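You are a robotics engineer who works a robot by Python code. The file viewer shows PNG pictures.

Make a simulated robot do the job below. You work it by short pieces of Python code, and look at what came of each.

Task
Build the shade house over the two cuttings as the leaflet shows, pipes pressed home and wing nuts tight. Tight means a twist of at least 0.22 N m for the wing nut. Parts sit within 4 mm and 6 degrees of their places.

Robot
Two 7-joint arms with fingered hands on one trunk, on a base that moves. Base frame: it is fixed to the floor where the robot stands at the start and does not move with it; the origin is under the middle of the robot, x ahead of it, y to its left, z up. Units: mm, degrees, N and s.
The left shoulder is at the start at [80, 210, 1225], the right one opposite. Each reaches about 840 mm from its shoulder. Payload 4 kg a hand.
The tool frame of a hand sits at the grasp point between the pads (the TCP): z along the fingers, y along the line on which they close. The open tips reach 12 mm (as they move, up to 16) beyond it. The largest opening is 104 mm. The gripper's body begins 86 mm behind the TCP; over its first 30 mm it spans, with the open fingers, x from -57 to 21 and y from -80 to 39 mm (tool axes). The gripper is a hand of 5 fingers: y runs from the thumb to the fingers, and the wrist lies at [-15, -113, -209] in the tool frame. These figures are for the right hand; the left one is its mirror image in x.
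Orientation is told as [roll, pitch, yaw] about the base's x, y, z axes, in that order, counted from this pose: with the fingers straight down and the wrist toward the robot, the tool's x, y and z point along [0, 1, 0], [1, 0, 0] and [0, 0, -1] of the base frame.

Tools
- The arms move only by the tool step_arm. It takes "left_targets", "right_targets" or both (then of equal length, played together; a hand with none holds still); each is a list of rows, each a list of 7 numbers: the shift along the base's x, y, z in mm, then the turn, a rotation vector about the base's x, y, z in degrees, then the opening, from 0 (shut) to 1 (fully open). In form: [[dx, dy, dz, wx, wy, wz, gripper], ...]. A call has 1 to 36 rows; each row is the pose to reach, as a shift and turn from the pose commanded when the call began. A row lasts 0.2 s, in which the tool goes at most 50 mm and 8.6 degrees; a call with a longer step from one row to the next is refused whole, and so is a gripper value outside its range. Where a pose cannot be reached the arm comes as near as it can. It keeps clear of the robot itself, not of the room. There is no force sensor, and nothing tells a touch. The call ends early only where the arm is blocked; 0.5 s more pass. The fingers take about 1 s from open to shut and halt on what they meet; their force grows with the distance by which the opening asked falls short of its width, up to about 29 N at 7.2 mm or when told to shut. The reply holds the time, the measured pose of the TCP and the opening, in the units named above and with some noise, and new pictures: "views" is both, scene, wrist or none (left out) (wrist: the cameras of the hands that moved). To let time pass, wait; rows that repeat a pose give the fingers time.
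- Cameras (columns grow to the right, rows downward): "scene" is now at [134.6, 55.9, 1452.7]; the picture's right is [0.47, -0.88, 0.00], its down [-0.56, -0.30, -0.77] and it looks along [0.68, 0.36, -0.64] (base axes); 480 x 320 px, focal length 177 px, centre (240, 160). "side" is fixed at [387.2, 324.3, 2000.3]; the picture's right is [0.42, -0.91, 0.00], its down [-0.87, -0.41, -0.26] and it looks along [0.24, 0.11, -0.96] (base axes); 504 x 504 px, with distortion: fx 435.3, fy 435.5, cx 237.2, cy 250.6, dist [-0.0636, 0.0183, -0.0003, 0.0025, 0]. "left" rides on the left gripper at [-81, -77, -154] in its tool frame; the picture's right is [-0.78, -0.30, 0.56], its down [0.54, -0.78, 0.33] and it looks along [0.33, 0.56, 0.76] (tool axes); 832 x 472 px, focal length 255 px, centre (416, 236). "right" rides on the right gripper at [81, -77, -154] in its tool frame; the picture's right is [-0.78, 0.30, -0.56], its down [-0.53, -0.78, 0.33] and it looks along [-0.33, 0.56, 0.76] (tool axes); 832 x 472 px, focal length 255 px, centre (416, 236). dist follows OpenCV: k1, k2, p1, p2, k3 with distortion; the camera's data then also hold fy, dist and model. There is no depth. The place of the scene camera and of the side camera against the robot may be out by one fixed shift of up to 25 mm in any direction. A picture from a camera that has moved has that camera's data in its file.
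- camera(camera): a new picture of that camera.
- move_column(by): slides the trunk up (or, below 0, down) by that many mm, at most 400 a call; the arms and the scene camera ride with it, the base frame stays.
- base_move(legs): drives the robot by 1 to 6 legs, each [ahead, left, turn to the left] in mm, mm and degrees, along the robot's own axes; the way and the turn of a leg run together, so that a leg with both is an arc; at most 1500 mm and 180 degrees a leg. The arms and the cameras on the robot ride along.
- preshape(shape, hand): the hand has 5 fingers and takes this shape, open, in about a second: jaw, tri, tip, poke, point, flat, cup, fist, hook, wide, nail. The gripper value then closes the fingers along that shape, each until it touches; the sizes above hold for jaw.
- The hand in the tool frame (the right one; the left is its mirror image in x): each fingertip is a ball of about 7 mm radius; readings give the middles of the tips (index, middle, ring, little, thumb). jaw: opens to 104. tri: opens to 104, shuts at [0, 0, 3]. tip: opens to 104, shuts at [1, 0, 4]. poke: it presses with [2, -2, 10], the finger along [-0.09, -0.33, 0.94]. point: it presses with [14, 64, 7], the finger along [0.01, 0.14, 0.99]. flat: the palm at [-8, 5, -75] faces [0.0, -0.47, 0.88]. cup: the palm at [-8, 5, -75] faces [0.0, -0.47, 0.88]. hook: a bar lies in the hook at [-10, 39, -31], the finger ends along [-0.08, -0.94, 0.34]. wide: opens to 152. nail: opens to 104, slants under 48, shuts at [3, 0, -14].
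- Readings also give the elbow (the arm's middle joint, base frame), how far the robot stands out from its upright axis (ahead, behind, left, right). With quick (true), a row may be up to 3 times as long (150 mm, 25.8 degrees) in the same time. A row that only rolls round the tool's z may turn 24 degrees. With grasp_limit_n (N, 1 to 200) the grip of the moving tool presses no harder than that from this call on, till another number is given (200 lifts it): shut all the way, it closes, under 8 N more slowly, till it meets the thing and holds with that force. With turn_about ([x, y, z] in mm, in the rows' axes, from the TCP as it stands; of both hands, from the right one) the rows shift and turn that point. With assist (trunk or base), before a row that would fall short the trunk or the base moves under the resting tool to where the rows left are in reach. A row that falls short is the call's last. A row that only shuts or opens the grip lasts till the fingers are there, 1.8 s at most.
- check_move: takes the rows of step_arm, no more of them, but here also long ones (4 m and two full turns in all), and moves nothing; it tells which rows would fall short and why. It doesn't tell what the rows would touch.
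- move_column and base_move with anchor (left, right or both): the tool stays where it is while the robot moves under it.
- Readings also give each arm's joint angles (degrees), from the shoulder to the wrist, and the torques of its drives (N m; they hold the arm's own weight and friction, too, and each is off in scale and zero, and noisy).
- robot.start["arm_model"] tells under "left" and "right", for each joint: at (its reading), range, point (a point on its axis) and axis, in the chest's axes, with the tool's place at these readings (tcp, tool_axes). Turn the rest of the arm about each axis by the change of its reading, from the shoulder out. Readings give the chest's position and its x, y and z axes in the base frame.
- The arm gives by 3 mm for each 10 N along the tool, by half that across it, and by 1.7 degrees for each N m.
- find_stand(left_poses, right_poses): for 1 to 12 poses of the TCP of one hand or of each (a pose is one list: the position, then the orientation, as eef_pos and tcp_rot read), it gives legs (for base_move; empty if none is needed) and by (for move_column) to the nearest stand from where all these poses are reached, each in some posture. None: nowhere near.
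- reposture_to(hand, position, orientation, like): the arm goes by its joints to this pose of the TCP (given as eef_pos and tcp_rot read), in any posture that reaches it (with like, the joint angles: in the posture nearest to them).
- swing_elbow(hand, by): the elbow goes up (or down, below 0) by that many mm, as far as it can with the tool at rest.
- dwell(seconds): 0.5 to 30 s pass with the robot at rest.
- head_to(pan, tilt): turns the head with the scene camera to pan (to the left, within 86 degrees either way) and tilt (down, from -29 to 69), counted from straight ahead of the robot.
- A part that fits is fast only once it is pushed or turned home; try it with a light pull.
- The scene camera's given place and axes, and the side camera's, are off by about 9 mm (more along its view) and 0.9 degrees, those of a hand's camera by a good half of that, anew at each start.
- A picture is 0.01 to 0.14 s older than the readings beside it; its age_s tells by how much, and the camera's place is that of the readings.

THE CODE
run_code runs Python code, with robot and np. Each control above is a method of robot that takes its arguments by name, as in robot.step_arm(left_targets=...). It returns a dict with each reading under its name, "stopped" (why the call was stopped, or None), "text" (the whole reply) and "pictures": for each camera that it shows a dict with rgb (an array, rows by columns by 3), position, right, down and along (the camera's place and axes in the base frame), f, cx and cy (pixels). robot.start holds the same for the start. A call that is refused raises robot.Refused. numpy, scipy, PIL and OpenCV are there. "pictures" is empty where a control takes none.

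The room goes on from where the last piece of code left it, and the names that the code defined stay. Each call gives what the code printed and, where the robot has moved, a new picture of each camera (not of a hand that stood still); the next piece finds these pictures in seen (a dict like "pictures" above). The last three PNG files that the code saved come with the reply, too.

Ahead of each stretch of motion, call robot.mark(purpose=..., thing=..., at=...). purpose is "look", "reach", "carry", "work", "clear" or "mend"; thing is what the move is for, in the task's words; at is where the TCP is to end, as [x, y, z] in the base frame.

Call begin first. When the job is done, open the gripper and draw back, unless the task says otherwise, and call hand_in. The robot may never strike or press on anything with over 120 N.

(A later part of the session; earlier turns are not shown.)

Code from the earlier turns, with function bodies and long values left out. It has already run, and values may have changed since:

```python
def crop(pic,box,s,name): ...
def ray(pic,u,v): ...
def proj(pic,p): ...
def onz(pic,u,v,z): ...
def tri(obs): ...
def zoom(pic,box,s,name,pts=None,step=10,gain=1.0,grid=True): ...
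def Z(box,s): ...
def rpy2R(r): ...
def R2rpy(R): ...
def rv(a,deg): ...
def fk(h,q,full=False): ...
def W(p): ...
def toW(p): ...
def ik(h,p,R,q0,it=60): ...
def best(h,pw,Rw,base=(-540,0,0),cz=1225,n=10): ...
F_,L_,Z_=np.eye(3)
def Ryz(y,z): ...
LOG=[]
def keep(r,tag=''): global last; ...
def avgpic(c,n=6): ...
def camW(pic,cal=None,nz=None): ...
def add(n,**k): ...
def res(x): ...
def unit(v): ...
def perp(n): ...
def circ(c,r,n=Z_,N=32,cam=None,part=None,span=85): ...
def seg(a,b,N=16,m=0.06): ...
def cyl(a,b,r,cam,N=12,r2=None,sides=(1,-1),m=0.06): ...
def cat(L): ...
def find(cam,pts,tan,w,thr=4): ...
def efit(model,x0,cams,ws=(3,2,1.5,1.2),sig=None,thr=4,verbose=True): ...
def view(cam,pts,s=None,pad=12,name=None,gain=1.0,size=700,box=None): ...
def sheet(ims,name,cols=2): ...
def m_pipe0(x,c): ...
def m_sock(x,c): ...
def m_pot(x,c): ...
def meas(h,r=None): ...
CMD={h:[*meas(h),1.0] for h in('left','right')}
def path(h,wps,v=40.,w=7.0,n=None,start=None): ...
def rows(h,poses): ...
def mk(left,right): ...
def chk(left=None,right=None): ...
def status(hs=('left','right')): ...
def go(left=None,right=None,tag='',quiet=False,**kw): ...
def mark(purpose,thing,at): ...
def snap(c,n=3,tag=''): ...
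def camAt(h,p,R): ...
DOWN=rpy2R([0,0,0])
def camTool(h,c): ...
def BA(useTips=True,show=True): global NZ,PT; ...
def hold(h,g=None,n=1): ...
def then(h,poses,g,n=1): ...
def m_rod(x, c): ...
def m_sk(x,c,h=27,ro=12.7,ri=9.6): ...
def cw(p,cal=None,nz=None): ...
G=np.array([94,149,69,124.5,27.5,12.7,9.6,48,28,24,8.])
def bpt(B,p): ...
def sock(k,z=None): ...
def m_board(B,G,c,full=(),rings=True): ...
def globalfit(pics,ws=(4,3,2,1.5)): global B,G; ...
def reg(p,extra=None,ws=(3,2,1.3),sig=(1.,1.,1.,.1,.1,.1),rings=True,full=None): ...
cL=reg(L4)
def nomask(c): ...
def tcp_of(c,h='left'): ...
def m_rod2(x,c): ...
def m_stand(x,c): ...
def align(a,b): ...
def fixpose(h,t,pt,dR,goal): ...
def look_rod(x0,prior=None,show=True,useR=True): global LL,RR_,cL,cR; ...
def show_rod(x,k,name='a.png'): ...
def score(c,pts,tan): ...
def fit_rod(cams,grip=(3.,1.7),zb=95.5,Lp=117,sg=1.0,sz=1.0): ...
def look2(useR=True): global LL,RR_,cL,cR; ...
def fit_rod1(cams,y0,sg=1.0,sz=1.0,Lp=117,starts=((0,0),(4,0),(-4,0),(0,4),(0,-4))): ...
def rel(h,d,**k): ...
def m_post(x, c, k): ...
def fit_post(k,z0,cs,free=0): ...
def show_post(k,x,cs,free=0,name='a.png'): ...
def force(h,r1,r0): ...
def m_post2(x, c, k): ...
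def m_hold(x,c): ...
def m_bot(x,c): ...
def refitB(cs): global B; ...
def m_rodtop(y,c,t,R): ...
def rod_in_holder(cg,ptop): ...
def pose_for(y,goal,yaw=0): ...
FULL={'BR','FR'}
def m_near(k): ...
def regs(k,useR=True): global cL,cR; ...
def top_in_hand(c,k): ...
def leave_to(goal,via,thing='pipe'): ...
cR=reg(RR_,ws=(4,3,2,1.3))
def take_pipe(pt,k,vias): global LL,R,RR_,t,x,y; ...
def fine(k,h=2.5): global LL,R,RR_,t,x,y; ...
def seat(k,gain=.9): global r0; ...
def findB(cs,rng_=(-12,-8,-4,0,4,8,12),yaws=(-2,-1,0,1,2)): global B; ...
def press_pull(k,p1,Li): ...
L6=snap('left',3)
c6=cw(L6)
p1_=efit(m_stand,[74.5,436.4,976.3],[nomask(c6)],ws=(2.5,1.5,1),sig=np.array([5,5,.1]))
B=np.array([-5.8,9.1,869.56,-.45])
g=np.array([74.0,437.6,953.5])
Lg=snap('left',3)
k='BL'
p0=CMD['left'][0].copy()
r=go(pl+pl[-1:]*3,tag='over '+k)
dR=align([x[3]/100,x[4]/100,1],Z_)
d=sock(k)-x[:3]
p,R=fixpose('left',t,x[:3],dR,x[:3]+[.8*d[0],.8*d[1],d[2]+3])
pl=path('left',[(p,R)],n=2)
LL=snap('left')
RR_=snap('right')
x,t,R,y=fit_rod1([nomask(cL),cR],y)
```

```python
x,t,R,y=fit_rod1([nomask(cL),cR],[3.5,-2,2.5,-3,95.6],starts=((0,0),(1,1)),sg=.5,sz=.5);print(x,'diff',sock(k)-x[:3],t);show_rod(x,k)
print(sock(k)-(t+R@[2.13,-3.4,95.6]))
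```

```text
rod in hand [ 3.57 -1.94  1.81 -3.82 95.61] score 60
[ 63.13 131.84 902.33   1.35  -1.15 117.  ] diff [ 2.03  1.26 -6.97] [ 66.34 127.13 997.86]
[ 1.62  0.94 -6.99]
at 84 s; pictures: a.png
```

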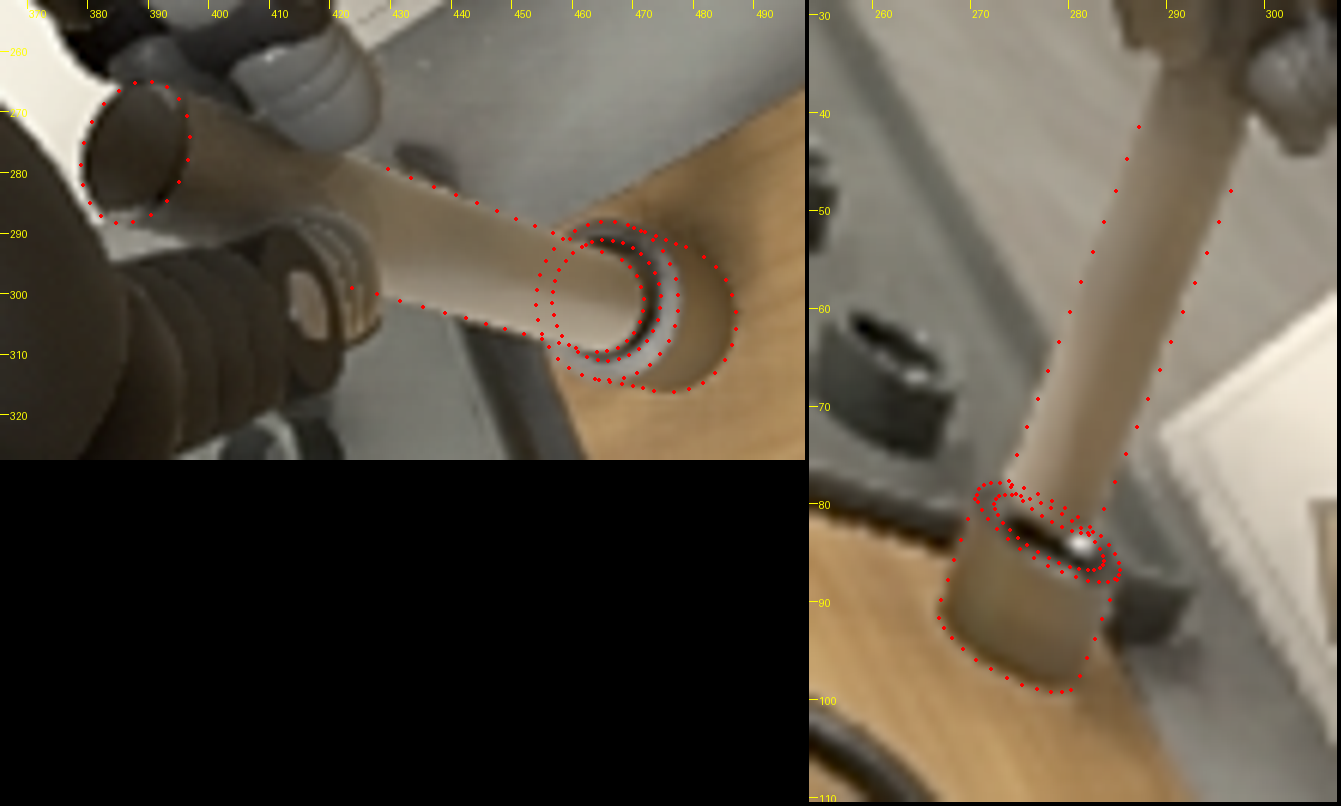

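```python
p0=CMD['left'][0]+[1.4,.8,-2];mark('work','pipe',p0+[0,0,-30]);Lh=LL
pl=[(p0,CMD['left'][1],0.)]*2
r0=go(pl+path('left',[(p0+[0,0,-27.5],)],v=6,start=pl[-1]),tag='in '+k)
Li=snap('left',2);c=reg(Li,m_near(k));print(tcp_of(c)[0],r0['left_fingertips'])
sheet([zoom(p,(365,245,485,325),5,None,gain=1.5) for p in(Lh,Li)],'a.png')
```

```text
left at [ 66.62 130.8  968.1 ] off [-1.06  0.29  1.28] rot off [-0.1   0.21 -0.01] open 7.7 q [29, 61, -65, 84, 31, -81, 40]
reg left [ 0.95 -0.64  0.27 -0.14 -0.14  0.01] n 188 med 0.38
[ 67.96 128.88 968.38] [[-9.2, 6.0, 4.5], [8.6, 10.9, 3.6], [25.1, -5.0, -65.0], [37.3, -6.6, -70.0], [0.0, -14.5, 2.9]]
at 86 s; pictures: scene, left, side, a.png
```

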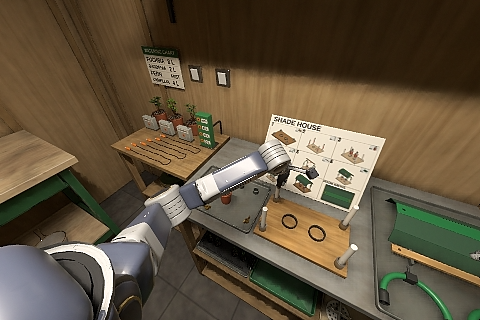

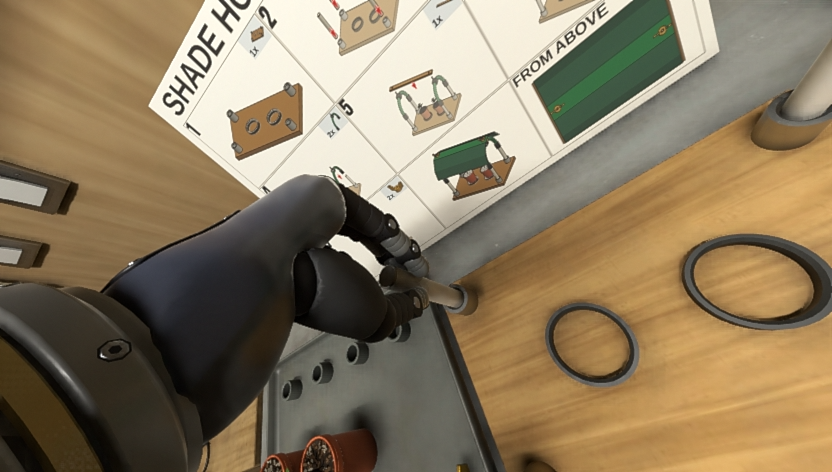

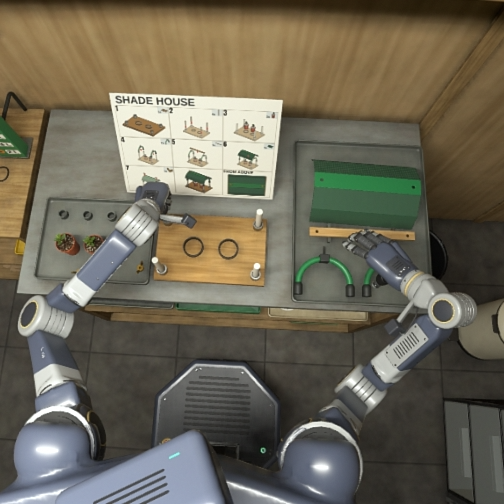

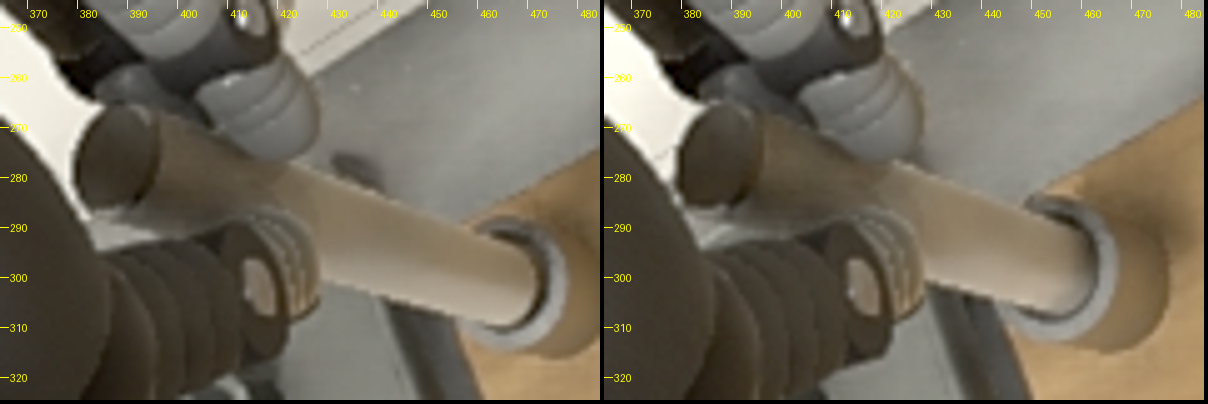

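```python
p1=CMD['left'][0]+[0,1,0]
r=go(path('left',[(p1+[0,0,-14.5],)],v=4),grasp_limit_n=14,tag='press '+k);print('force',force('left',r,r0),r['left_fingertips']);La=snap('left',2)
if r['left_opening']>2:
    r=go(path('left',[(p1+[0,0,3.5],)],n=5),grasp_limit_n=6,tag='pull '+k);print('force',force('left',r,r0),r['left_fingertips']);Lb=snap('left',2)
    for p in(Li,La,Lb): print('tcp',tcp_of(reg(p,m_near(k)))[0])
    sheet([zoom(p,(365,245,485,325),4,None,gain=1.5) for p in(Li,La,Lb)],'a.png',cols=3)
```

```text
left at [ 68.08 130.42 964.1 ] off [ 0.41 -1.1  11.78] rot off [-0.1  -0.39  0.09] open 7.8 q [29, 60, -65, 84, 30, -80, 40]
force [  2.9   -2.1  -17.84] [[-7.9, 2.7, 2.0], [8.7, 10.8, 3.4], [25.1, -3.9, -65.5], [37.3, -6.6, -70.0], [1.4, -12.8, 2.5]]
left at [ 68.69 129.52 969.  ] off [ 1.01 -1.99 -1.32] rot off [-0.1   0.31  0.09] open 6.3 q [28, 61, -64, 84, 31, -81, 40]
force [-0.29  2.58 10.31] [[-7.9, 2.7, 2.0], [8.6, 12.0, 4.6], [25.1, -3.9, -65.5], [36.4, -4.6, -69.8], [-1.4, -13.1, 3.4]]
reg left [ 0.95 -0.64  0.27 -0.14 -0.14  0.01] n 188 med 0.38
tcp [ 67.96 128.88 968.38]
reg left [ 0.91  0.2   1.55 -0.11  0.03  0.09] n 179 med 0.31
tcp [ 69.09 129.29 963.04]
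reg left [0.62 1.43 0.23 0.05 0.06 0.02] n 191 med 0.32
tcp [ 68.82 129.29 967.41]
at 89 s; pictures: scene, side, a.png
```

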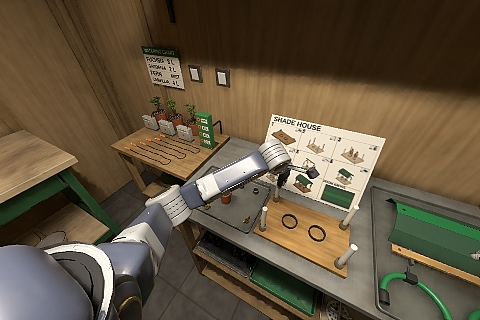

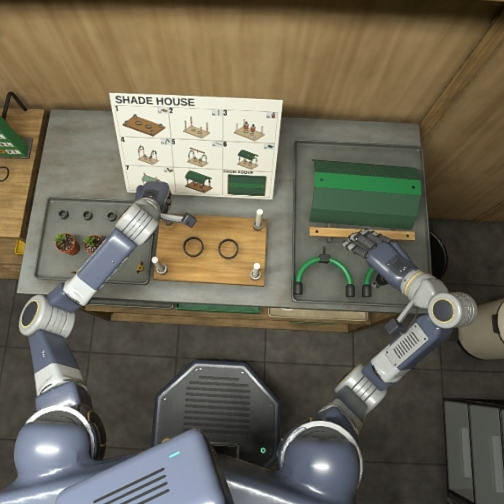

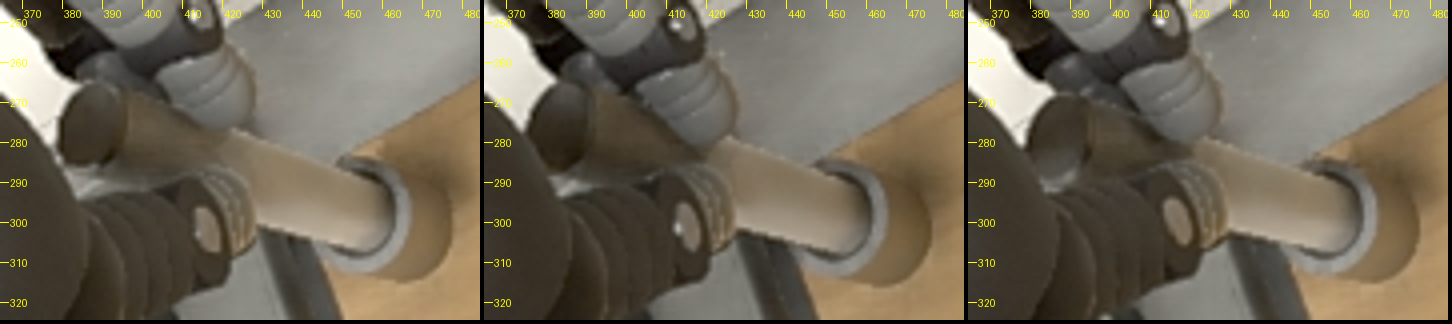

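```python
def m_pot2(x,c):
    t=np.array(x[:3]);b=t-[0,0,57.3]
    return cat([circ(t,26.2,N=40),cyl(t-[0,0,12],b,24,c,r2=21.2,N=6),circ(b,21.2,cam=c,part='near',N=16,span=60)])
pics=[p for p in LOG if p['cam']=='left' and p['tag']=='' and 30<p['rd']['time']<80 and meas('left',p['rd'])[0][1]>280]
cs=[cw(p,nz=np.zeros(6)) for p in pics];print(len(cs))
pot2=efit(m_pot2,[-21,318.5,915],cs);pot1=efit(m_pot2,[-21,397.5,915],cs)
go(rel('left',[0,0,-3],n=1),quiet=True,views='none')
mark('clear','pipe',CMD['left'][0]+[0,0,40]);p0=CMD['left'][0].copy();go(hold('left',.4),quiet=True,views='none')
mark('reach','cutting',[pot2[0],pot2[1],908])
pl=path('left',[(p0+[0,0,24],None,.45),(p0+[-4,25,46],DOWN,.55),([pot2[0]+8,pot2[1]-30,1008],DOWN,.78),([pot2[0]+1,pot2[1],985],DOWN,.82)],v=36)
r=go(pl+pl[-1:],tag='above pot2')
L7=snap('left');c7=cw(L7);t,R=tcp_of(c7);pp=efit(m_pot2,pot2,[c7],sig=np.array([5,5,.1]));print('tcp',t,'pot in tool',R.T@(pp-t),r['left_fingertips'])
RR_=snap('right',3);cR=reg(RR_,ws=(4,3,2,1.3));ims=[view(c7,m_pot2(pp,c7)[0],size=600,pad=30)]
for k in('BL','BR','FR'):
    xp=efit(lambda x,c:m_post2(x,c,k),[0,0,989.5],[cR],ws=(2,1.2),sig=np.array([.1,.1,5]));ims.append(view(cR,m_post2(xp,cR,k)[0],size=500))
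sheet(ims,'a.png',cols=4)
```

```text
6
fit [-21.62 318.72 914.03] med px 0.54 n=278
fit [-22.73 397.41 915.76] med px 0.34 n=333
left at [-23.73 316.36 986.4 ] off [-3.11 -2.35  1.4 ] rot off [0.1 0.2 0.1] open 84.9 q [64, 53, -62, 102, 44, -84, 15]
fit [-21.62 318.72 914.03] med px 0.00 n=3
tcp [-22.68 316.38 986.17] pot in tool [ 2.13  1.13 72.14] [[-9.3, 49.6, 4.6], [8.1, 50.1, 3.7], [24.8, -6.9, -55.2], [36.6, -8.4, -61.5], [-0.5, -49.8, 3.3]]
reg right [ 0.37 -1.3   0.45  0.04 -0.01 -0.18] n 266 med 0.20
fit [ -0.76   0.   988.57] med px 0.16 n=59
fit [ -0.06   0.04 989.08] med px 0.27 n=58
fit [ -0.68  -0.   989.31] med px 0.30 n=53
at 93 s; pictures: scene, left, side, a.png
```

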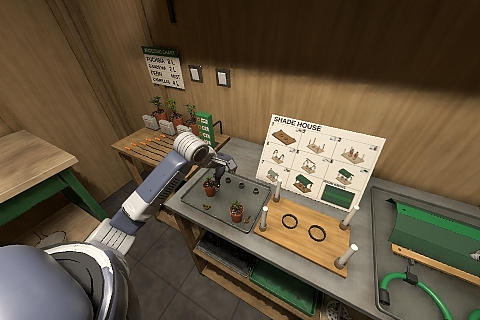

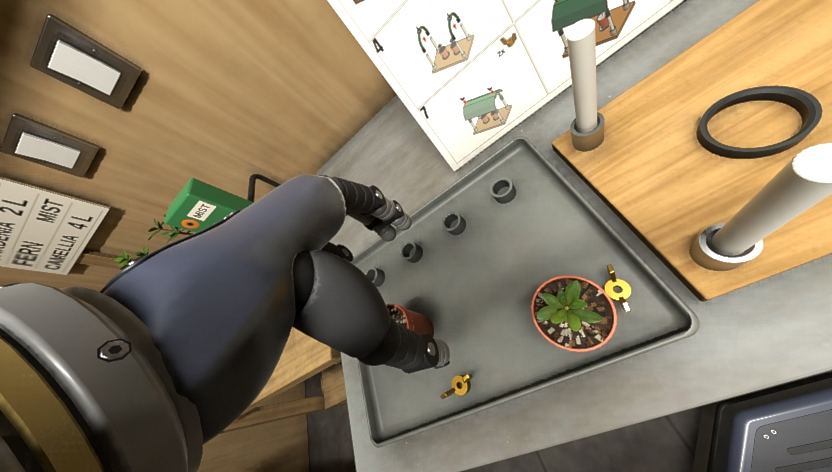

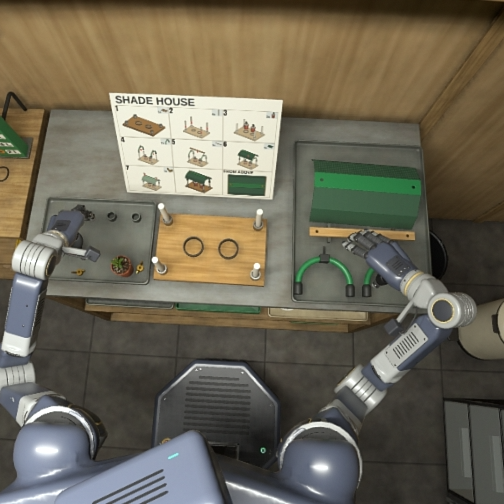

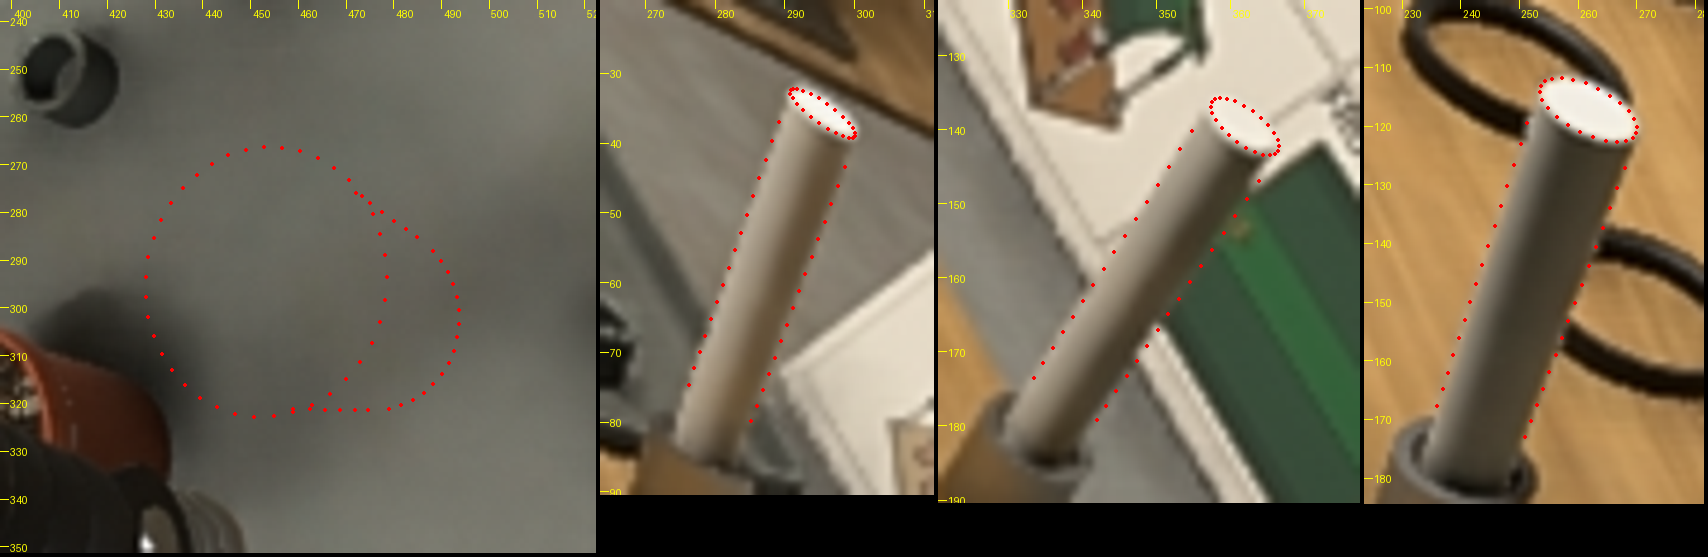

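```python
c7=reg(L7);t,R=tcp_of(c7)
g=onz(c7,574.5,312.5,915);print(g)
pot2=efit(m_pot2,g,[c7],ws=(4,3,2,1.3),sig=np.array([5,5,.2]))
SS=snap('side');cS=cw(SS);print('side',onz(cS,*proj(cS,pot2),915),proj(cS,pot2))
print('nut2',onz(c7,617.5,288.5,866),'nut1',onz(c7,460.5,384.5,866),'tray front',onz(c7,560,384,870),onz(c7,640,352,870),'tray right',onz(c7,640,258,870))
sheet([view(c7,m_pot2(pot2,c7)[0],size=900,pad=45),zoom(SS,(40,190,190,300),6,None,pts=proj(cS,m_pot2(pot2,cS)[0][:40:4]))],'a.png')
```

```text
reg left [ 3.5   0.96 -0.8   0.07 -0.26 -0.28] n 135 med 0.29
[-79.02 235.49 915.  ]
fit [-79.92 236.71 915.1 ] med px 0.56 n=44
side [-79.89 236.74 915.  ] [120.64 266.22]
nut2 [-69.99 197.97 866.  ] nut1 [-91.86 362.64 866.  ] tray front [-117.28  275.87  870.  ] [-114.8   213.64  870.  ] tray right [-56.89 171.67 870.  ]
at 93 s; pictures: a.png
```

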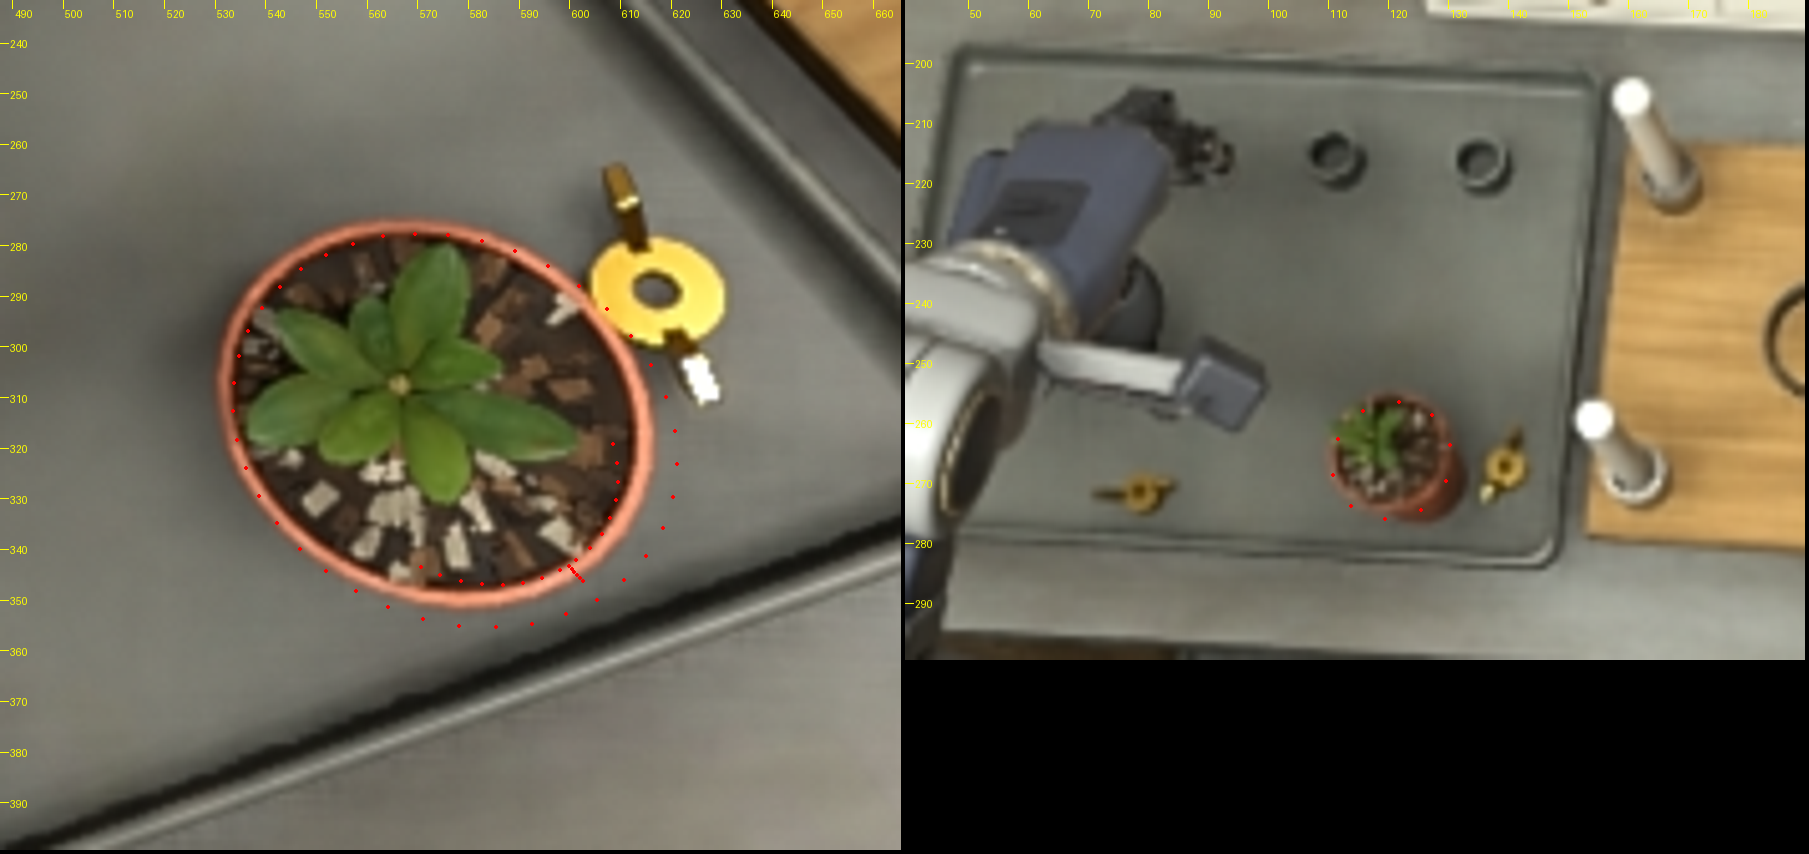

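```python
def m_rim(x,c): return circ(np.array(x[:3]),26.2,N=60)
def fit_rim(c,g):
    out=[]
    for a in(-3,0,3):
        for b in(-3,0,3):
            x=efit(m_rim,np.array(g)+[a,b,0],[c],ws=(2,1.2),sig=np.array([5,5,.1]),verbose=False);out.append((score(c,*m_rim(x,c)),x))
    s,x=max(out,key=lambda o:o[0]);print('rim',x,round(s));return x
pot2=fit_rim(c7,[-78,239,915]);pot2u=fit_rim(cw(L7,nz=np.zeros(6)),[-78,241,915])
g=(pot2+pot2u)/2
mark('reach','cutting',[g[0],g[1],908])
pl=path('left',[([g[0]+1,g[1]+6,985],),([g[0]+1.5,g[1],968],)],v=30)
r=go(pl+pl[-1:],tag='above pot2')
L7=snap('left');c7=reg(L7);t,R=tcp_of(c7);pp=fit_rim(nomask(c7),pot2);print('tcp',t,'pot in tool',R.T@(pp-t),r['left_fingertips'])
view(c7,m_pot2(pp,c7)[0],size=800,pad=45,name='a.png')
```

```text
rim [-78.27 235.92 914.98] 21
rim [-74.69 240.81 908.56] 38
left at [-75.43 236.94 968.  ] off [-0.45 -1.42  0.  ] rot off [0.1 0.2 0.2] open 85.0 q [65, 45, -70, 117, 33, -90, 27]
reg left [ 1.56  1.02  0.6  -0.03 -0.08 -0.12] n 204 med 0.23
rim [-76.09 238.47 915.03] 45
tcp [-75.96 236.75 966.65] pot in tool [ 1.6  -0.2  51.63] [[-9.3, 49.6, 4.6], [8.1, 50.1, 3.7], [24.8, -6.9, -55.2], [36.6, -8.4, -61.5], [-0.5, -49.8, 3.3]]
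at 95 s; pictures: scene, left, side, a.png
```

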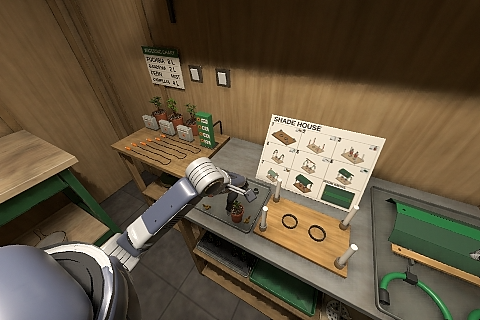

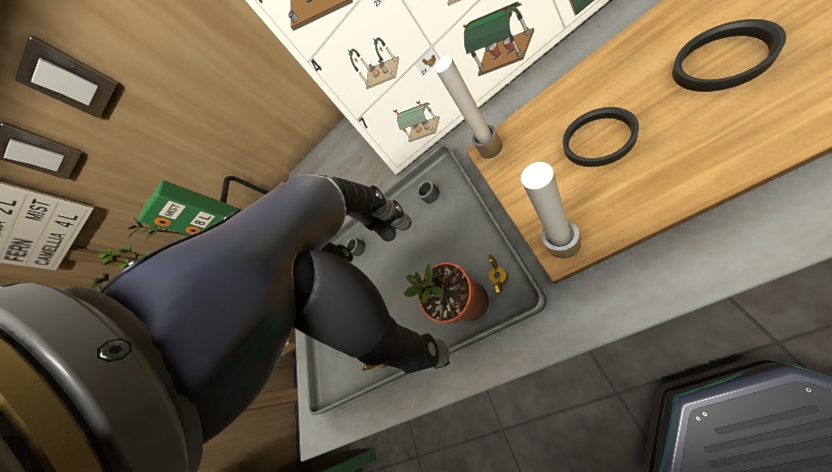

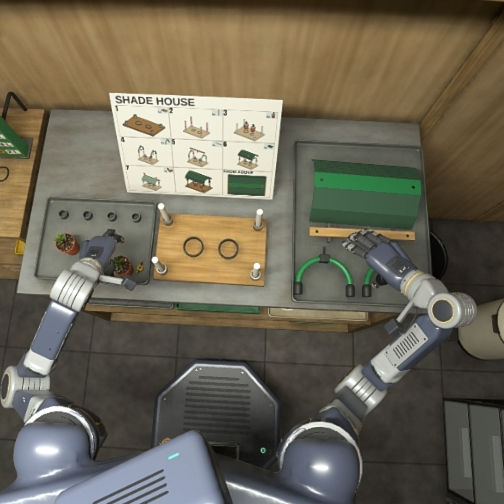

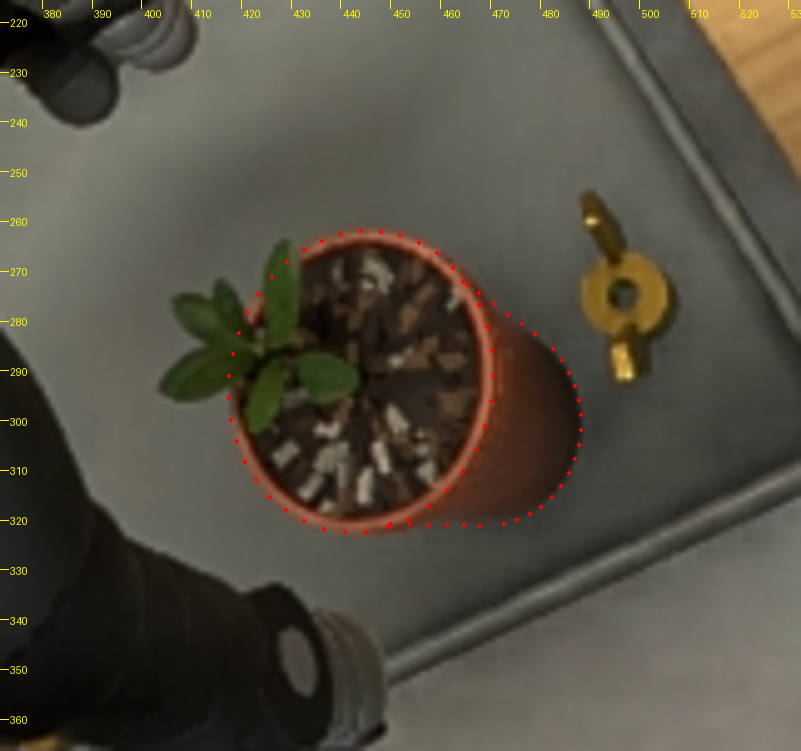

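```python
p0=CMD['left'][0]+[.5,1.8,0]
pl=path('left',[(np.r_[p0[:2],945],DOWN,.8),(np.r_[p0[:2],909.5],DOWN,.66)],v=22)
r=go(then('left',pl,0.,1),grasp_limit_n=6,tag='grip pot2');print(r['time'],r['left_fingertips'])
L8=snap('left');c8=reg(L8);t,R=tcp_of(c8);pp=fit_rim(nomask(c8),pp);print('tcp',t,'pot in tool',R.T@(pp-t))
view(c8,m_pot2(pp,c8)[0],size=800,pad=45,name='a.png',gain=1.4)
```

```text
left at [-74.5  238.94 911.7 ] off [-0.02 -1.22  2.2 ] rot off [0.1 0.  0.1] open 49.7 q [72, 36, -80, 114, 25, -81, 23]
97.4 [[-9.2, 32.0, 3.5], [9.0, 32.0, 3.5], [25.0, -6.3, -55.9], [35.8, -7.7, -62.4], [-0.4, -31.7, 2.6]]
reg left [ 0.93  0.47  2.05 -0.03 -0.08 -0.11] n 155 med 0.31
rim [-75.95 237.59 915.06] 36
tcp [-75.02 237.6  908.58] pot in tool [-0.   -0.92 -6.49]
at 97 s; pictures: scene, left, side, a.png
```

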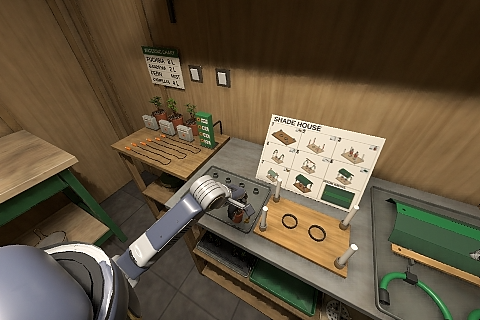

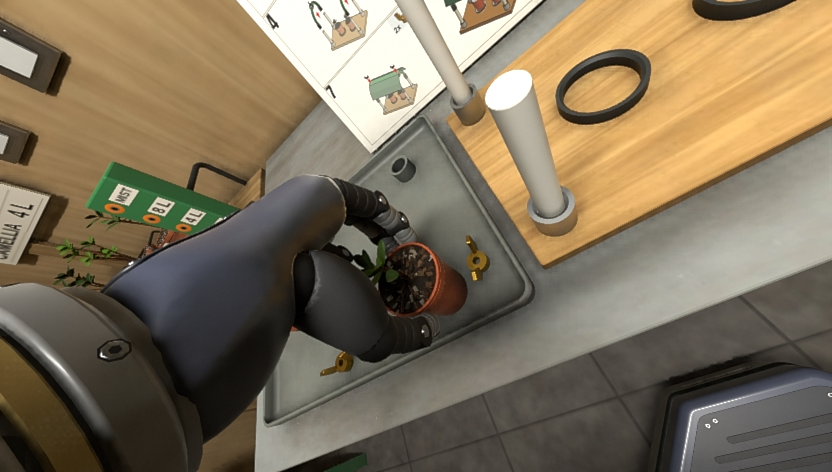

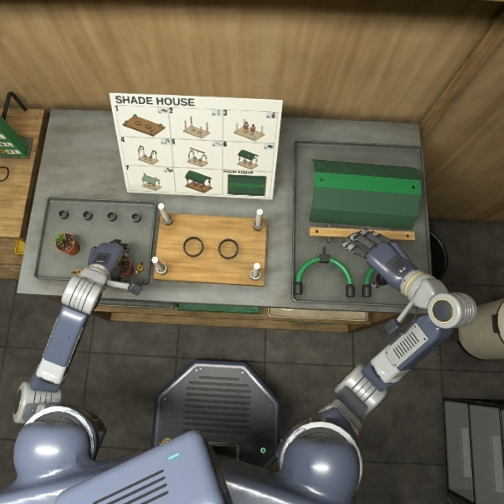

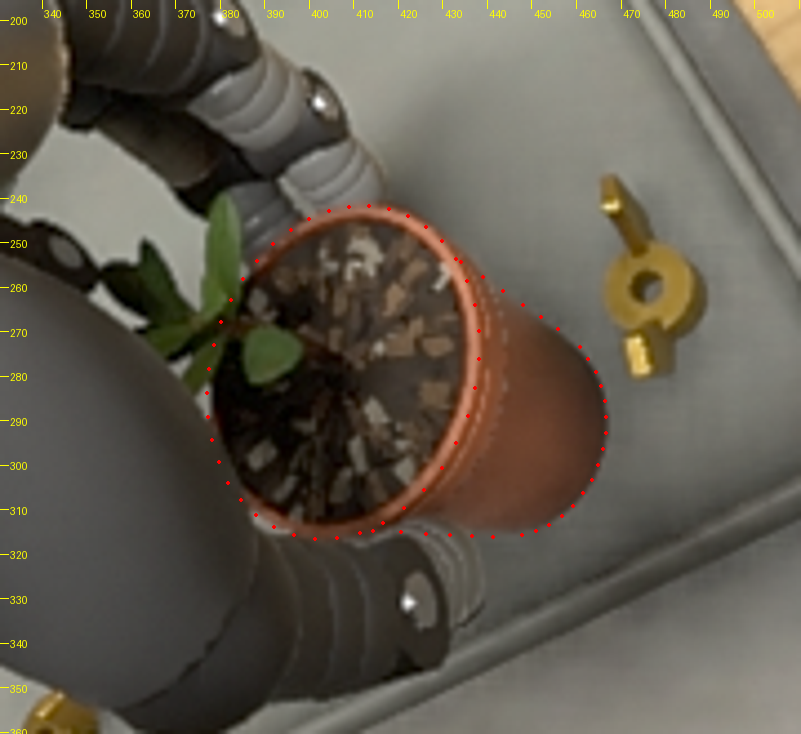

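```python
def ring(j,z=0): return bpt(B,[0,j*G[7],z])
POT=np.array([0,-.9,-6.5])
g=ring(-1);mark('carry','cutting',[g[0],g[1],921])
p0=CMD['left'][0].copy()
pl=path('left',[(p0+[0,0,30],),([-20,215,1008],),([-6,130,1014],),([-5,10,1008],),([g[0]+1,g[1]+2,975],),([g[0]+1,g[1]+1,937],)],v=36)
r=go(pl+pl[-1:]*2,tag='over ringR');print(r['left_fingertips'])
def m_potT(x,c,t,R):   # pot in the hand: rim centre (tool), lean of its axis (tool x,y per 100)
    top=t+R@x[:3];d=R@unit([x[3]/100,x[4]/100,1]);b=top+d*57.5
    return cat([circ(top,26.2,d,N=40,cam=c,part='far',span=100),cyl(top+d*16,b,23.8,c,r2=21.2,N=8),circ(b,21.2,d,cam=c,part='far' if False else 'near',N=16,span=60)])
def look_pot(j):
    global cL,cR,LL,RR_,t,R,xp
    LL=snap('left');RR_=snap('right');cL=reg(LL,ws=(4,3,2,1.3));cR=reg(RR_,ws=(4,3,2,1.3));t,R=tcp_of(cL)
    xp=efit(lambda x,c:m_potT(x,c,t,R),np.r_[POT,0,0],[nomask(cL),cR],ws=(2.5,1.5,1),sig=np.array([1,1,.5,5,5]))
    d=R@unit([xp[3]/100,xp[4]/100,1]);b=t+R@xp[:3]+d*57.5;print('bottom',b,'axis',d,'to ring',ring(j)-b)
    sheet([view(c,np.r_[m_potT(xp,c,t,R)[0],circ(ring(j,10),24.5)[0]],size=750,pad=20,gain=1.3) for c in(cL,cR)],'a.png');return b,d
b,d=look_pot(-1)
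```

```text
left at [ -5.32 -37.48 939.9 ] off [-0.14  0.42  2.9 ] rot off [-0.1 -0.   0.3] open 47.5 q [6, 58, -69, 85, 21, -89, 64]
[[-8.8, 30.4, 4.3], [8.0, 30.8, 3.8], [25.6, -4.8, -66.7], [36.7, -5.6, -71.5], [0.3, -30.9, 3.0]]
reg left [ 0.85 -0.11  0.24 -0.24 -0.1  -0.11] n 159 med 0.23
reg right [-0.1  -1.16  0.56  0.09 -0.08 -0.18] n 234 med 0.23
fit [ 0.61 -0.27 -5.58  0.26  0.11] med px 0.26 n=114
bottom [ -4.91 -37.59 885.97] axis [-0.  0. -1.] to ring [ -1.26  -1.32 -16.41]
at 101 s; pictures: scene, left, side, a.png
```

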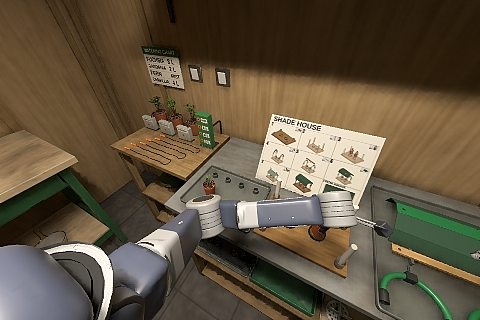

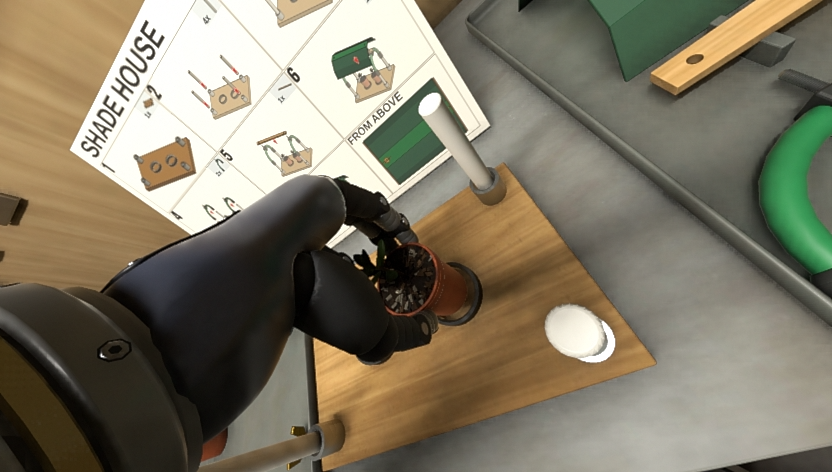

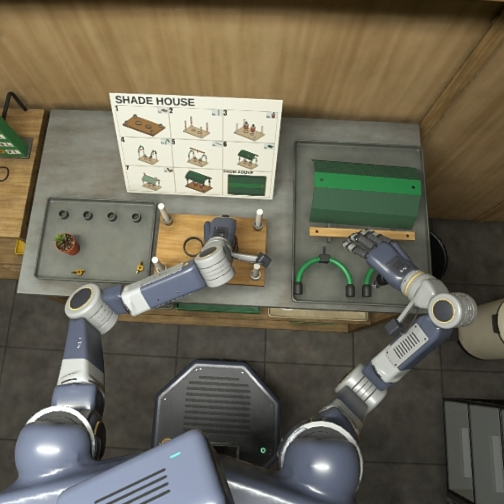

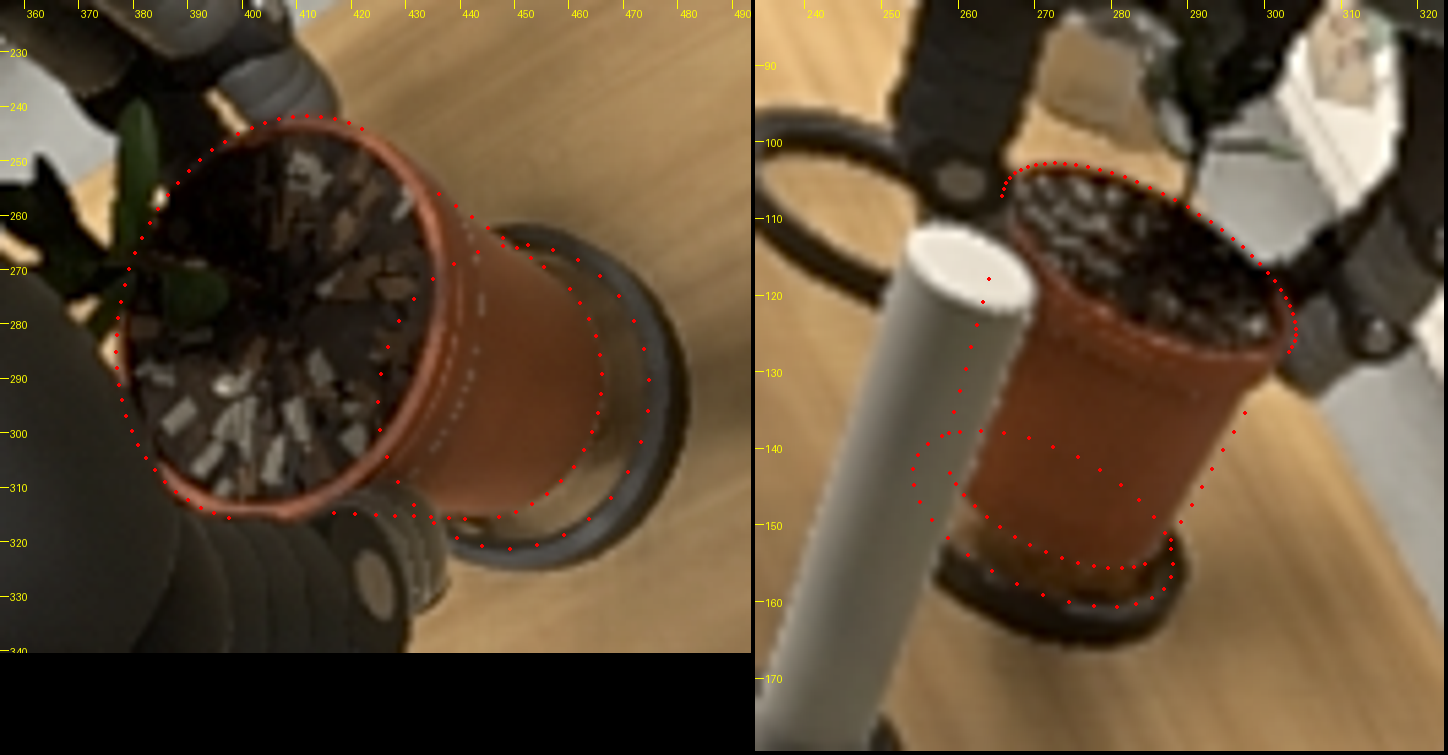

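```python
def set_pot(j):
    e=ring(j)-b;p0=CMD['left'][0]+[e[0],e[1],0]
    pl=path('left',[(p0+[0,0,-4],),(p0+[0,0,e[2]-.8],)],v=6);go(pl,tag='pot down')
    return look_pot(j)
b,d=set_pot(-1)
if np.linalg.norm(ring(-1)-b)<3.5:
    mark('clear','cutting',CMD['left'][0]+[0,0,90]);p0=CMD['left'][0].copy();go(hold('left',.7),quiet=True,views='none')
    mark('reach','cutting',[pot1[0],pot1[1],909])
    pl=path('left',[(p0+[0,0,45],None,.75),(p0+[0,20,90],None,.8),([-8,150,1016],),([-18,365,1008],),([pot1[0]+1.5,pot1[1]+1,970],DOWN,.82)],v=38)
    r=go(pl+pl[-1:]*2,tag='above pot1')
    L7=snap('left');c7=cw(L7);t,R=tcp_of(c7);pp=fit_rim(nomask(c7),pot1*[1,1,0]+[0,0,915+t[2]-meas('left')[0][2]]);print('tcp',t,'pot in tool',R.T@(pp-t))
    view(c7,m_pot2(pp,c7)[0],size=700,pad=45,name='b.png')
```

```text
left at [ -6.87 -40.2  923.4 ] off [-0.43 -0.98  3.61] rot off [-0.1  0.1  0.1] open 47.5 q [7, 57, -71, 84, 20, -87, 65]
reg left [-0.6  -0.59 -0.52 -0.24 -0.08 -0.11] n 163 med 0.23
reg right [-0.14 -1.26  0.65  0.07 -0.07 -0.17] n 225 med 0.22
fit [ 0.06 -0.63 -5.61  2.25  1.64] med px 0.29 n=110
bottom [ -5.8  -38.34 870.17] axis [ 0.02  0.02 -1.  ] to ring [-0.38 -0.56 -0.61]
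left at [-22.32 397.28 971.5 ] off [-1.09 -1.13  1.5 ] rot off [-0.2  0.1  0.2] open 83.6 q [70, 52, -57, 92, 48, -80, 0]
rim [-17.91 399.77 910.33] 39
tcp [-21.37 396.5  972.6 ] pot in tool [ 3.48  3.39 62.26]
at 109 s; pictures: scene, left, side, a.png, b.png
```

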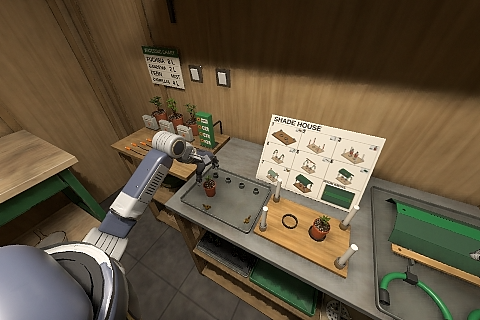

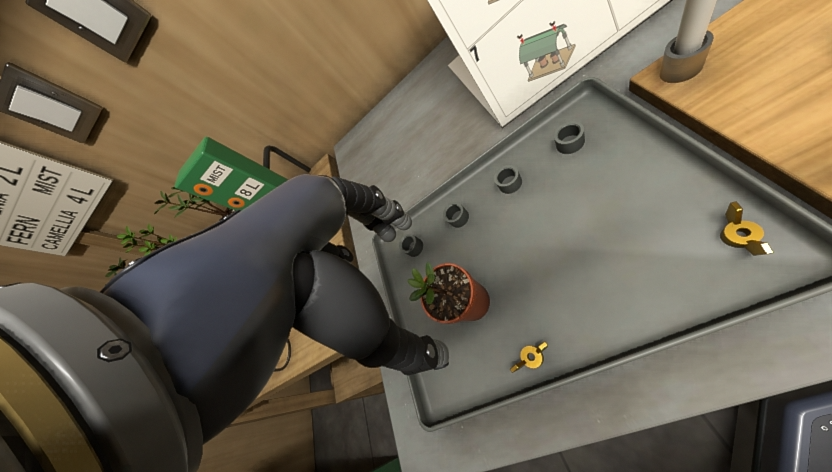

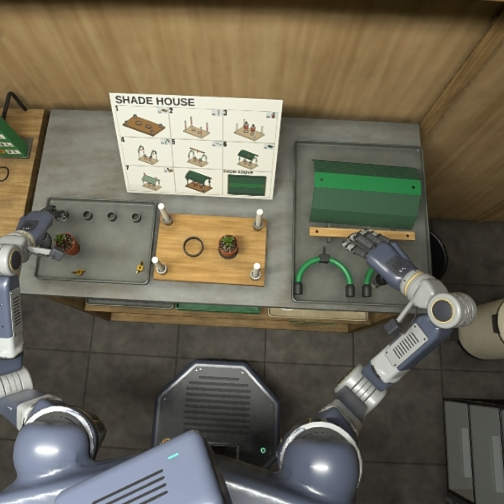

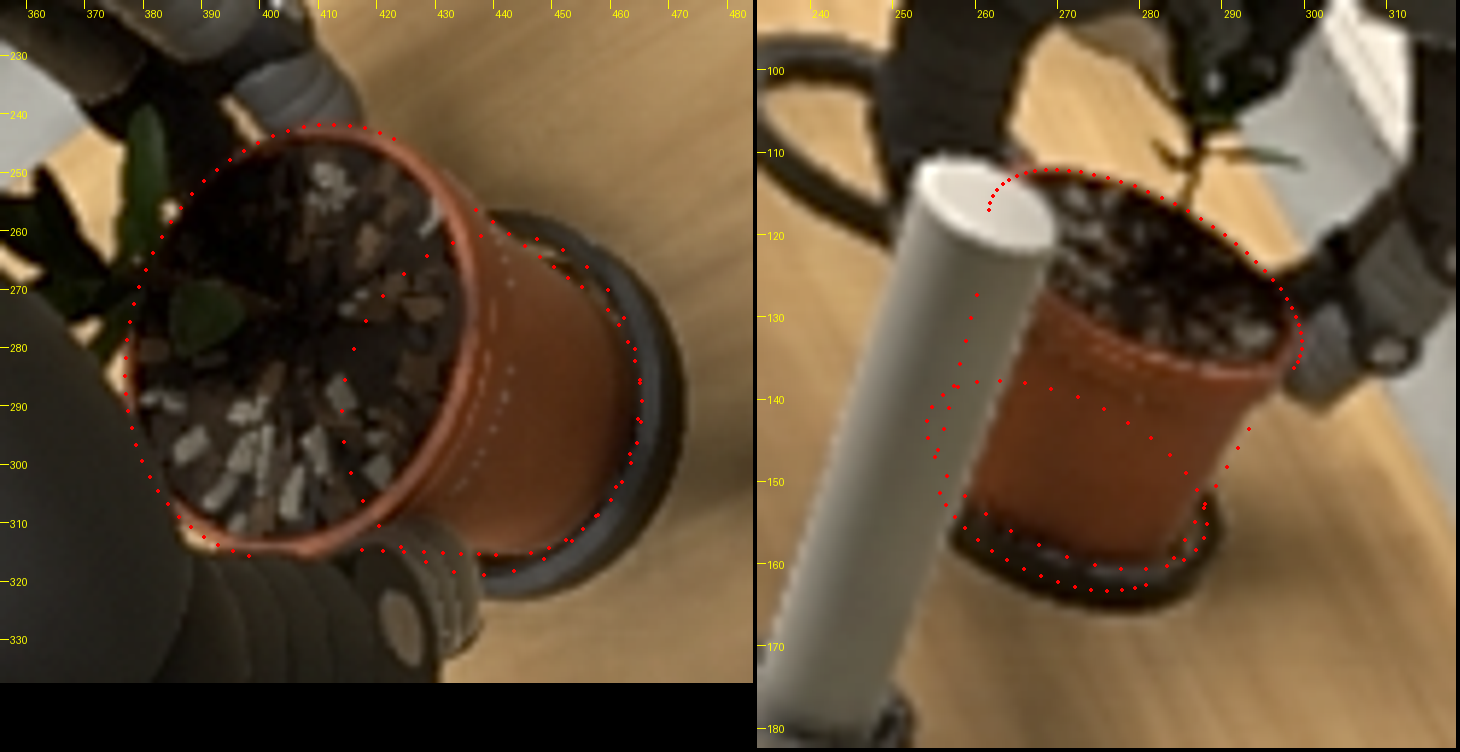

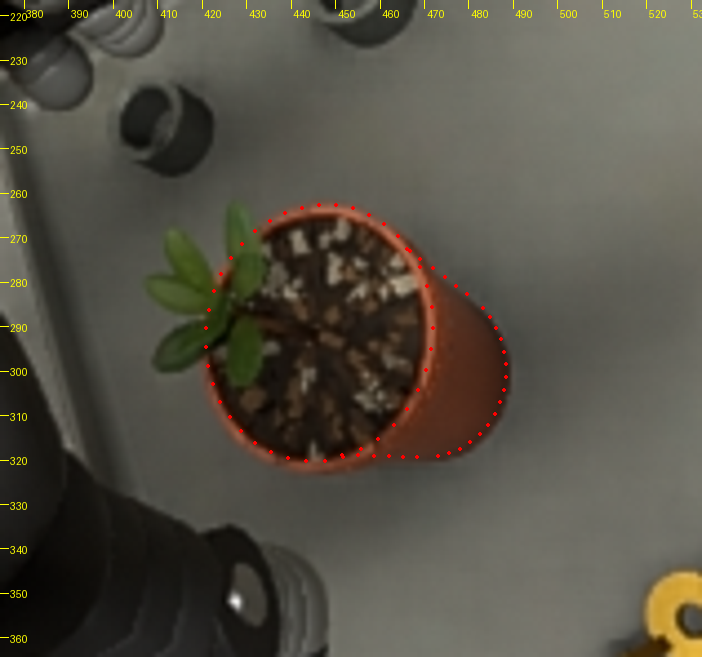

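```python
pp=onz(c7,446.2,292.0,t[2]-55.3);e=R.T@(pp-t);print(e)
p0=CMD['left'][0]+[e[1]+.7,e[0],0]
pl=path('left',[(np.r_[p0[:2],945],DOWN,.8),(np.r_[p0[:2],909.5],DOWN,.66)],v=22)
r=go(then('left',pl,0.,1),grasp_limit_n=6,tag='grip pot1');print(r['time'],r['left_fingertips'])
L8=snap('left');zoom(L8,(340,200,510,360),4,'b.png',gain=1.4)
if 44<r['left_opening']<54:
    g=ring(1);mark('carry','cutting',[g[0],g[1],921]);p0=CMD['left'][0].copy()
    pl=path('left',[(p0+[0,-4,30],),([-12,300,1000],),([-6,170,1014],),([g[0],g[1]+18,1006],),([g[0],g[1],975],),([g[0],g[1],936],)],v=36)
    r=go(pl+pl[-1:]*2,tag='over ringL');print(r['left_fingertips']);b,d=look_pot(1)
```

```text
[ 0.1 -1.3 55.3]
left at [-23.39 398.37 912.2 ] off [-1.56 -0.14  2.7 ] rot off [-0.1  0.1  0.1] open 47.1 q [72, 45, -61, 89, 44, -73, -4]
111.7 [[-9.2, 30.0, 3.7], [8.9, 30.4, 3.9], [24.9, -6.4, -57.7], [35.4, -8.0, -63.1], [0.0, -32.0, 2.6]]
left at [ -6.09  55.78 936.2 ] off [-0.67 -1.32  0.2 ] rot off [-0.1  0.1  0.3] open 45.9 q [24, 53, -71, 96, 22, -88, 54]
[[-9.2, 30.0, 3.7], [8.2, 28.7, 3.8], [25.1, -5.5, -65.0], [36.9, -5.1, -71.5], [0.0, -32.0, 2.6]]
reg left [-1.15  0.83  0.65 -0.03  0.14 -0.15] n 198 med 0.30
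reg right [-0.25 -1.88  1.25  0.12 -0.1  -0.11] n 234 med 0.25
fit [ 1.19  0.43 -3.05 -2.99 -3.42] med px 0.35 n=124
bottom [ -6.72  54.86 881.65] axis [-0.03 -0.04 -1.  ] to ring [  1.29   2.24 -12.09]
at 116 s; pictures: scene, left, side, b.png, a.png
```

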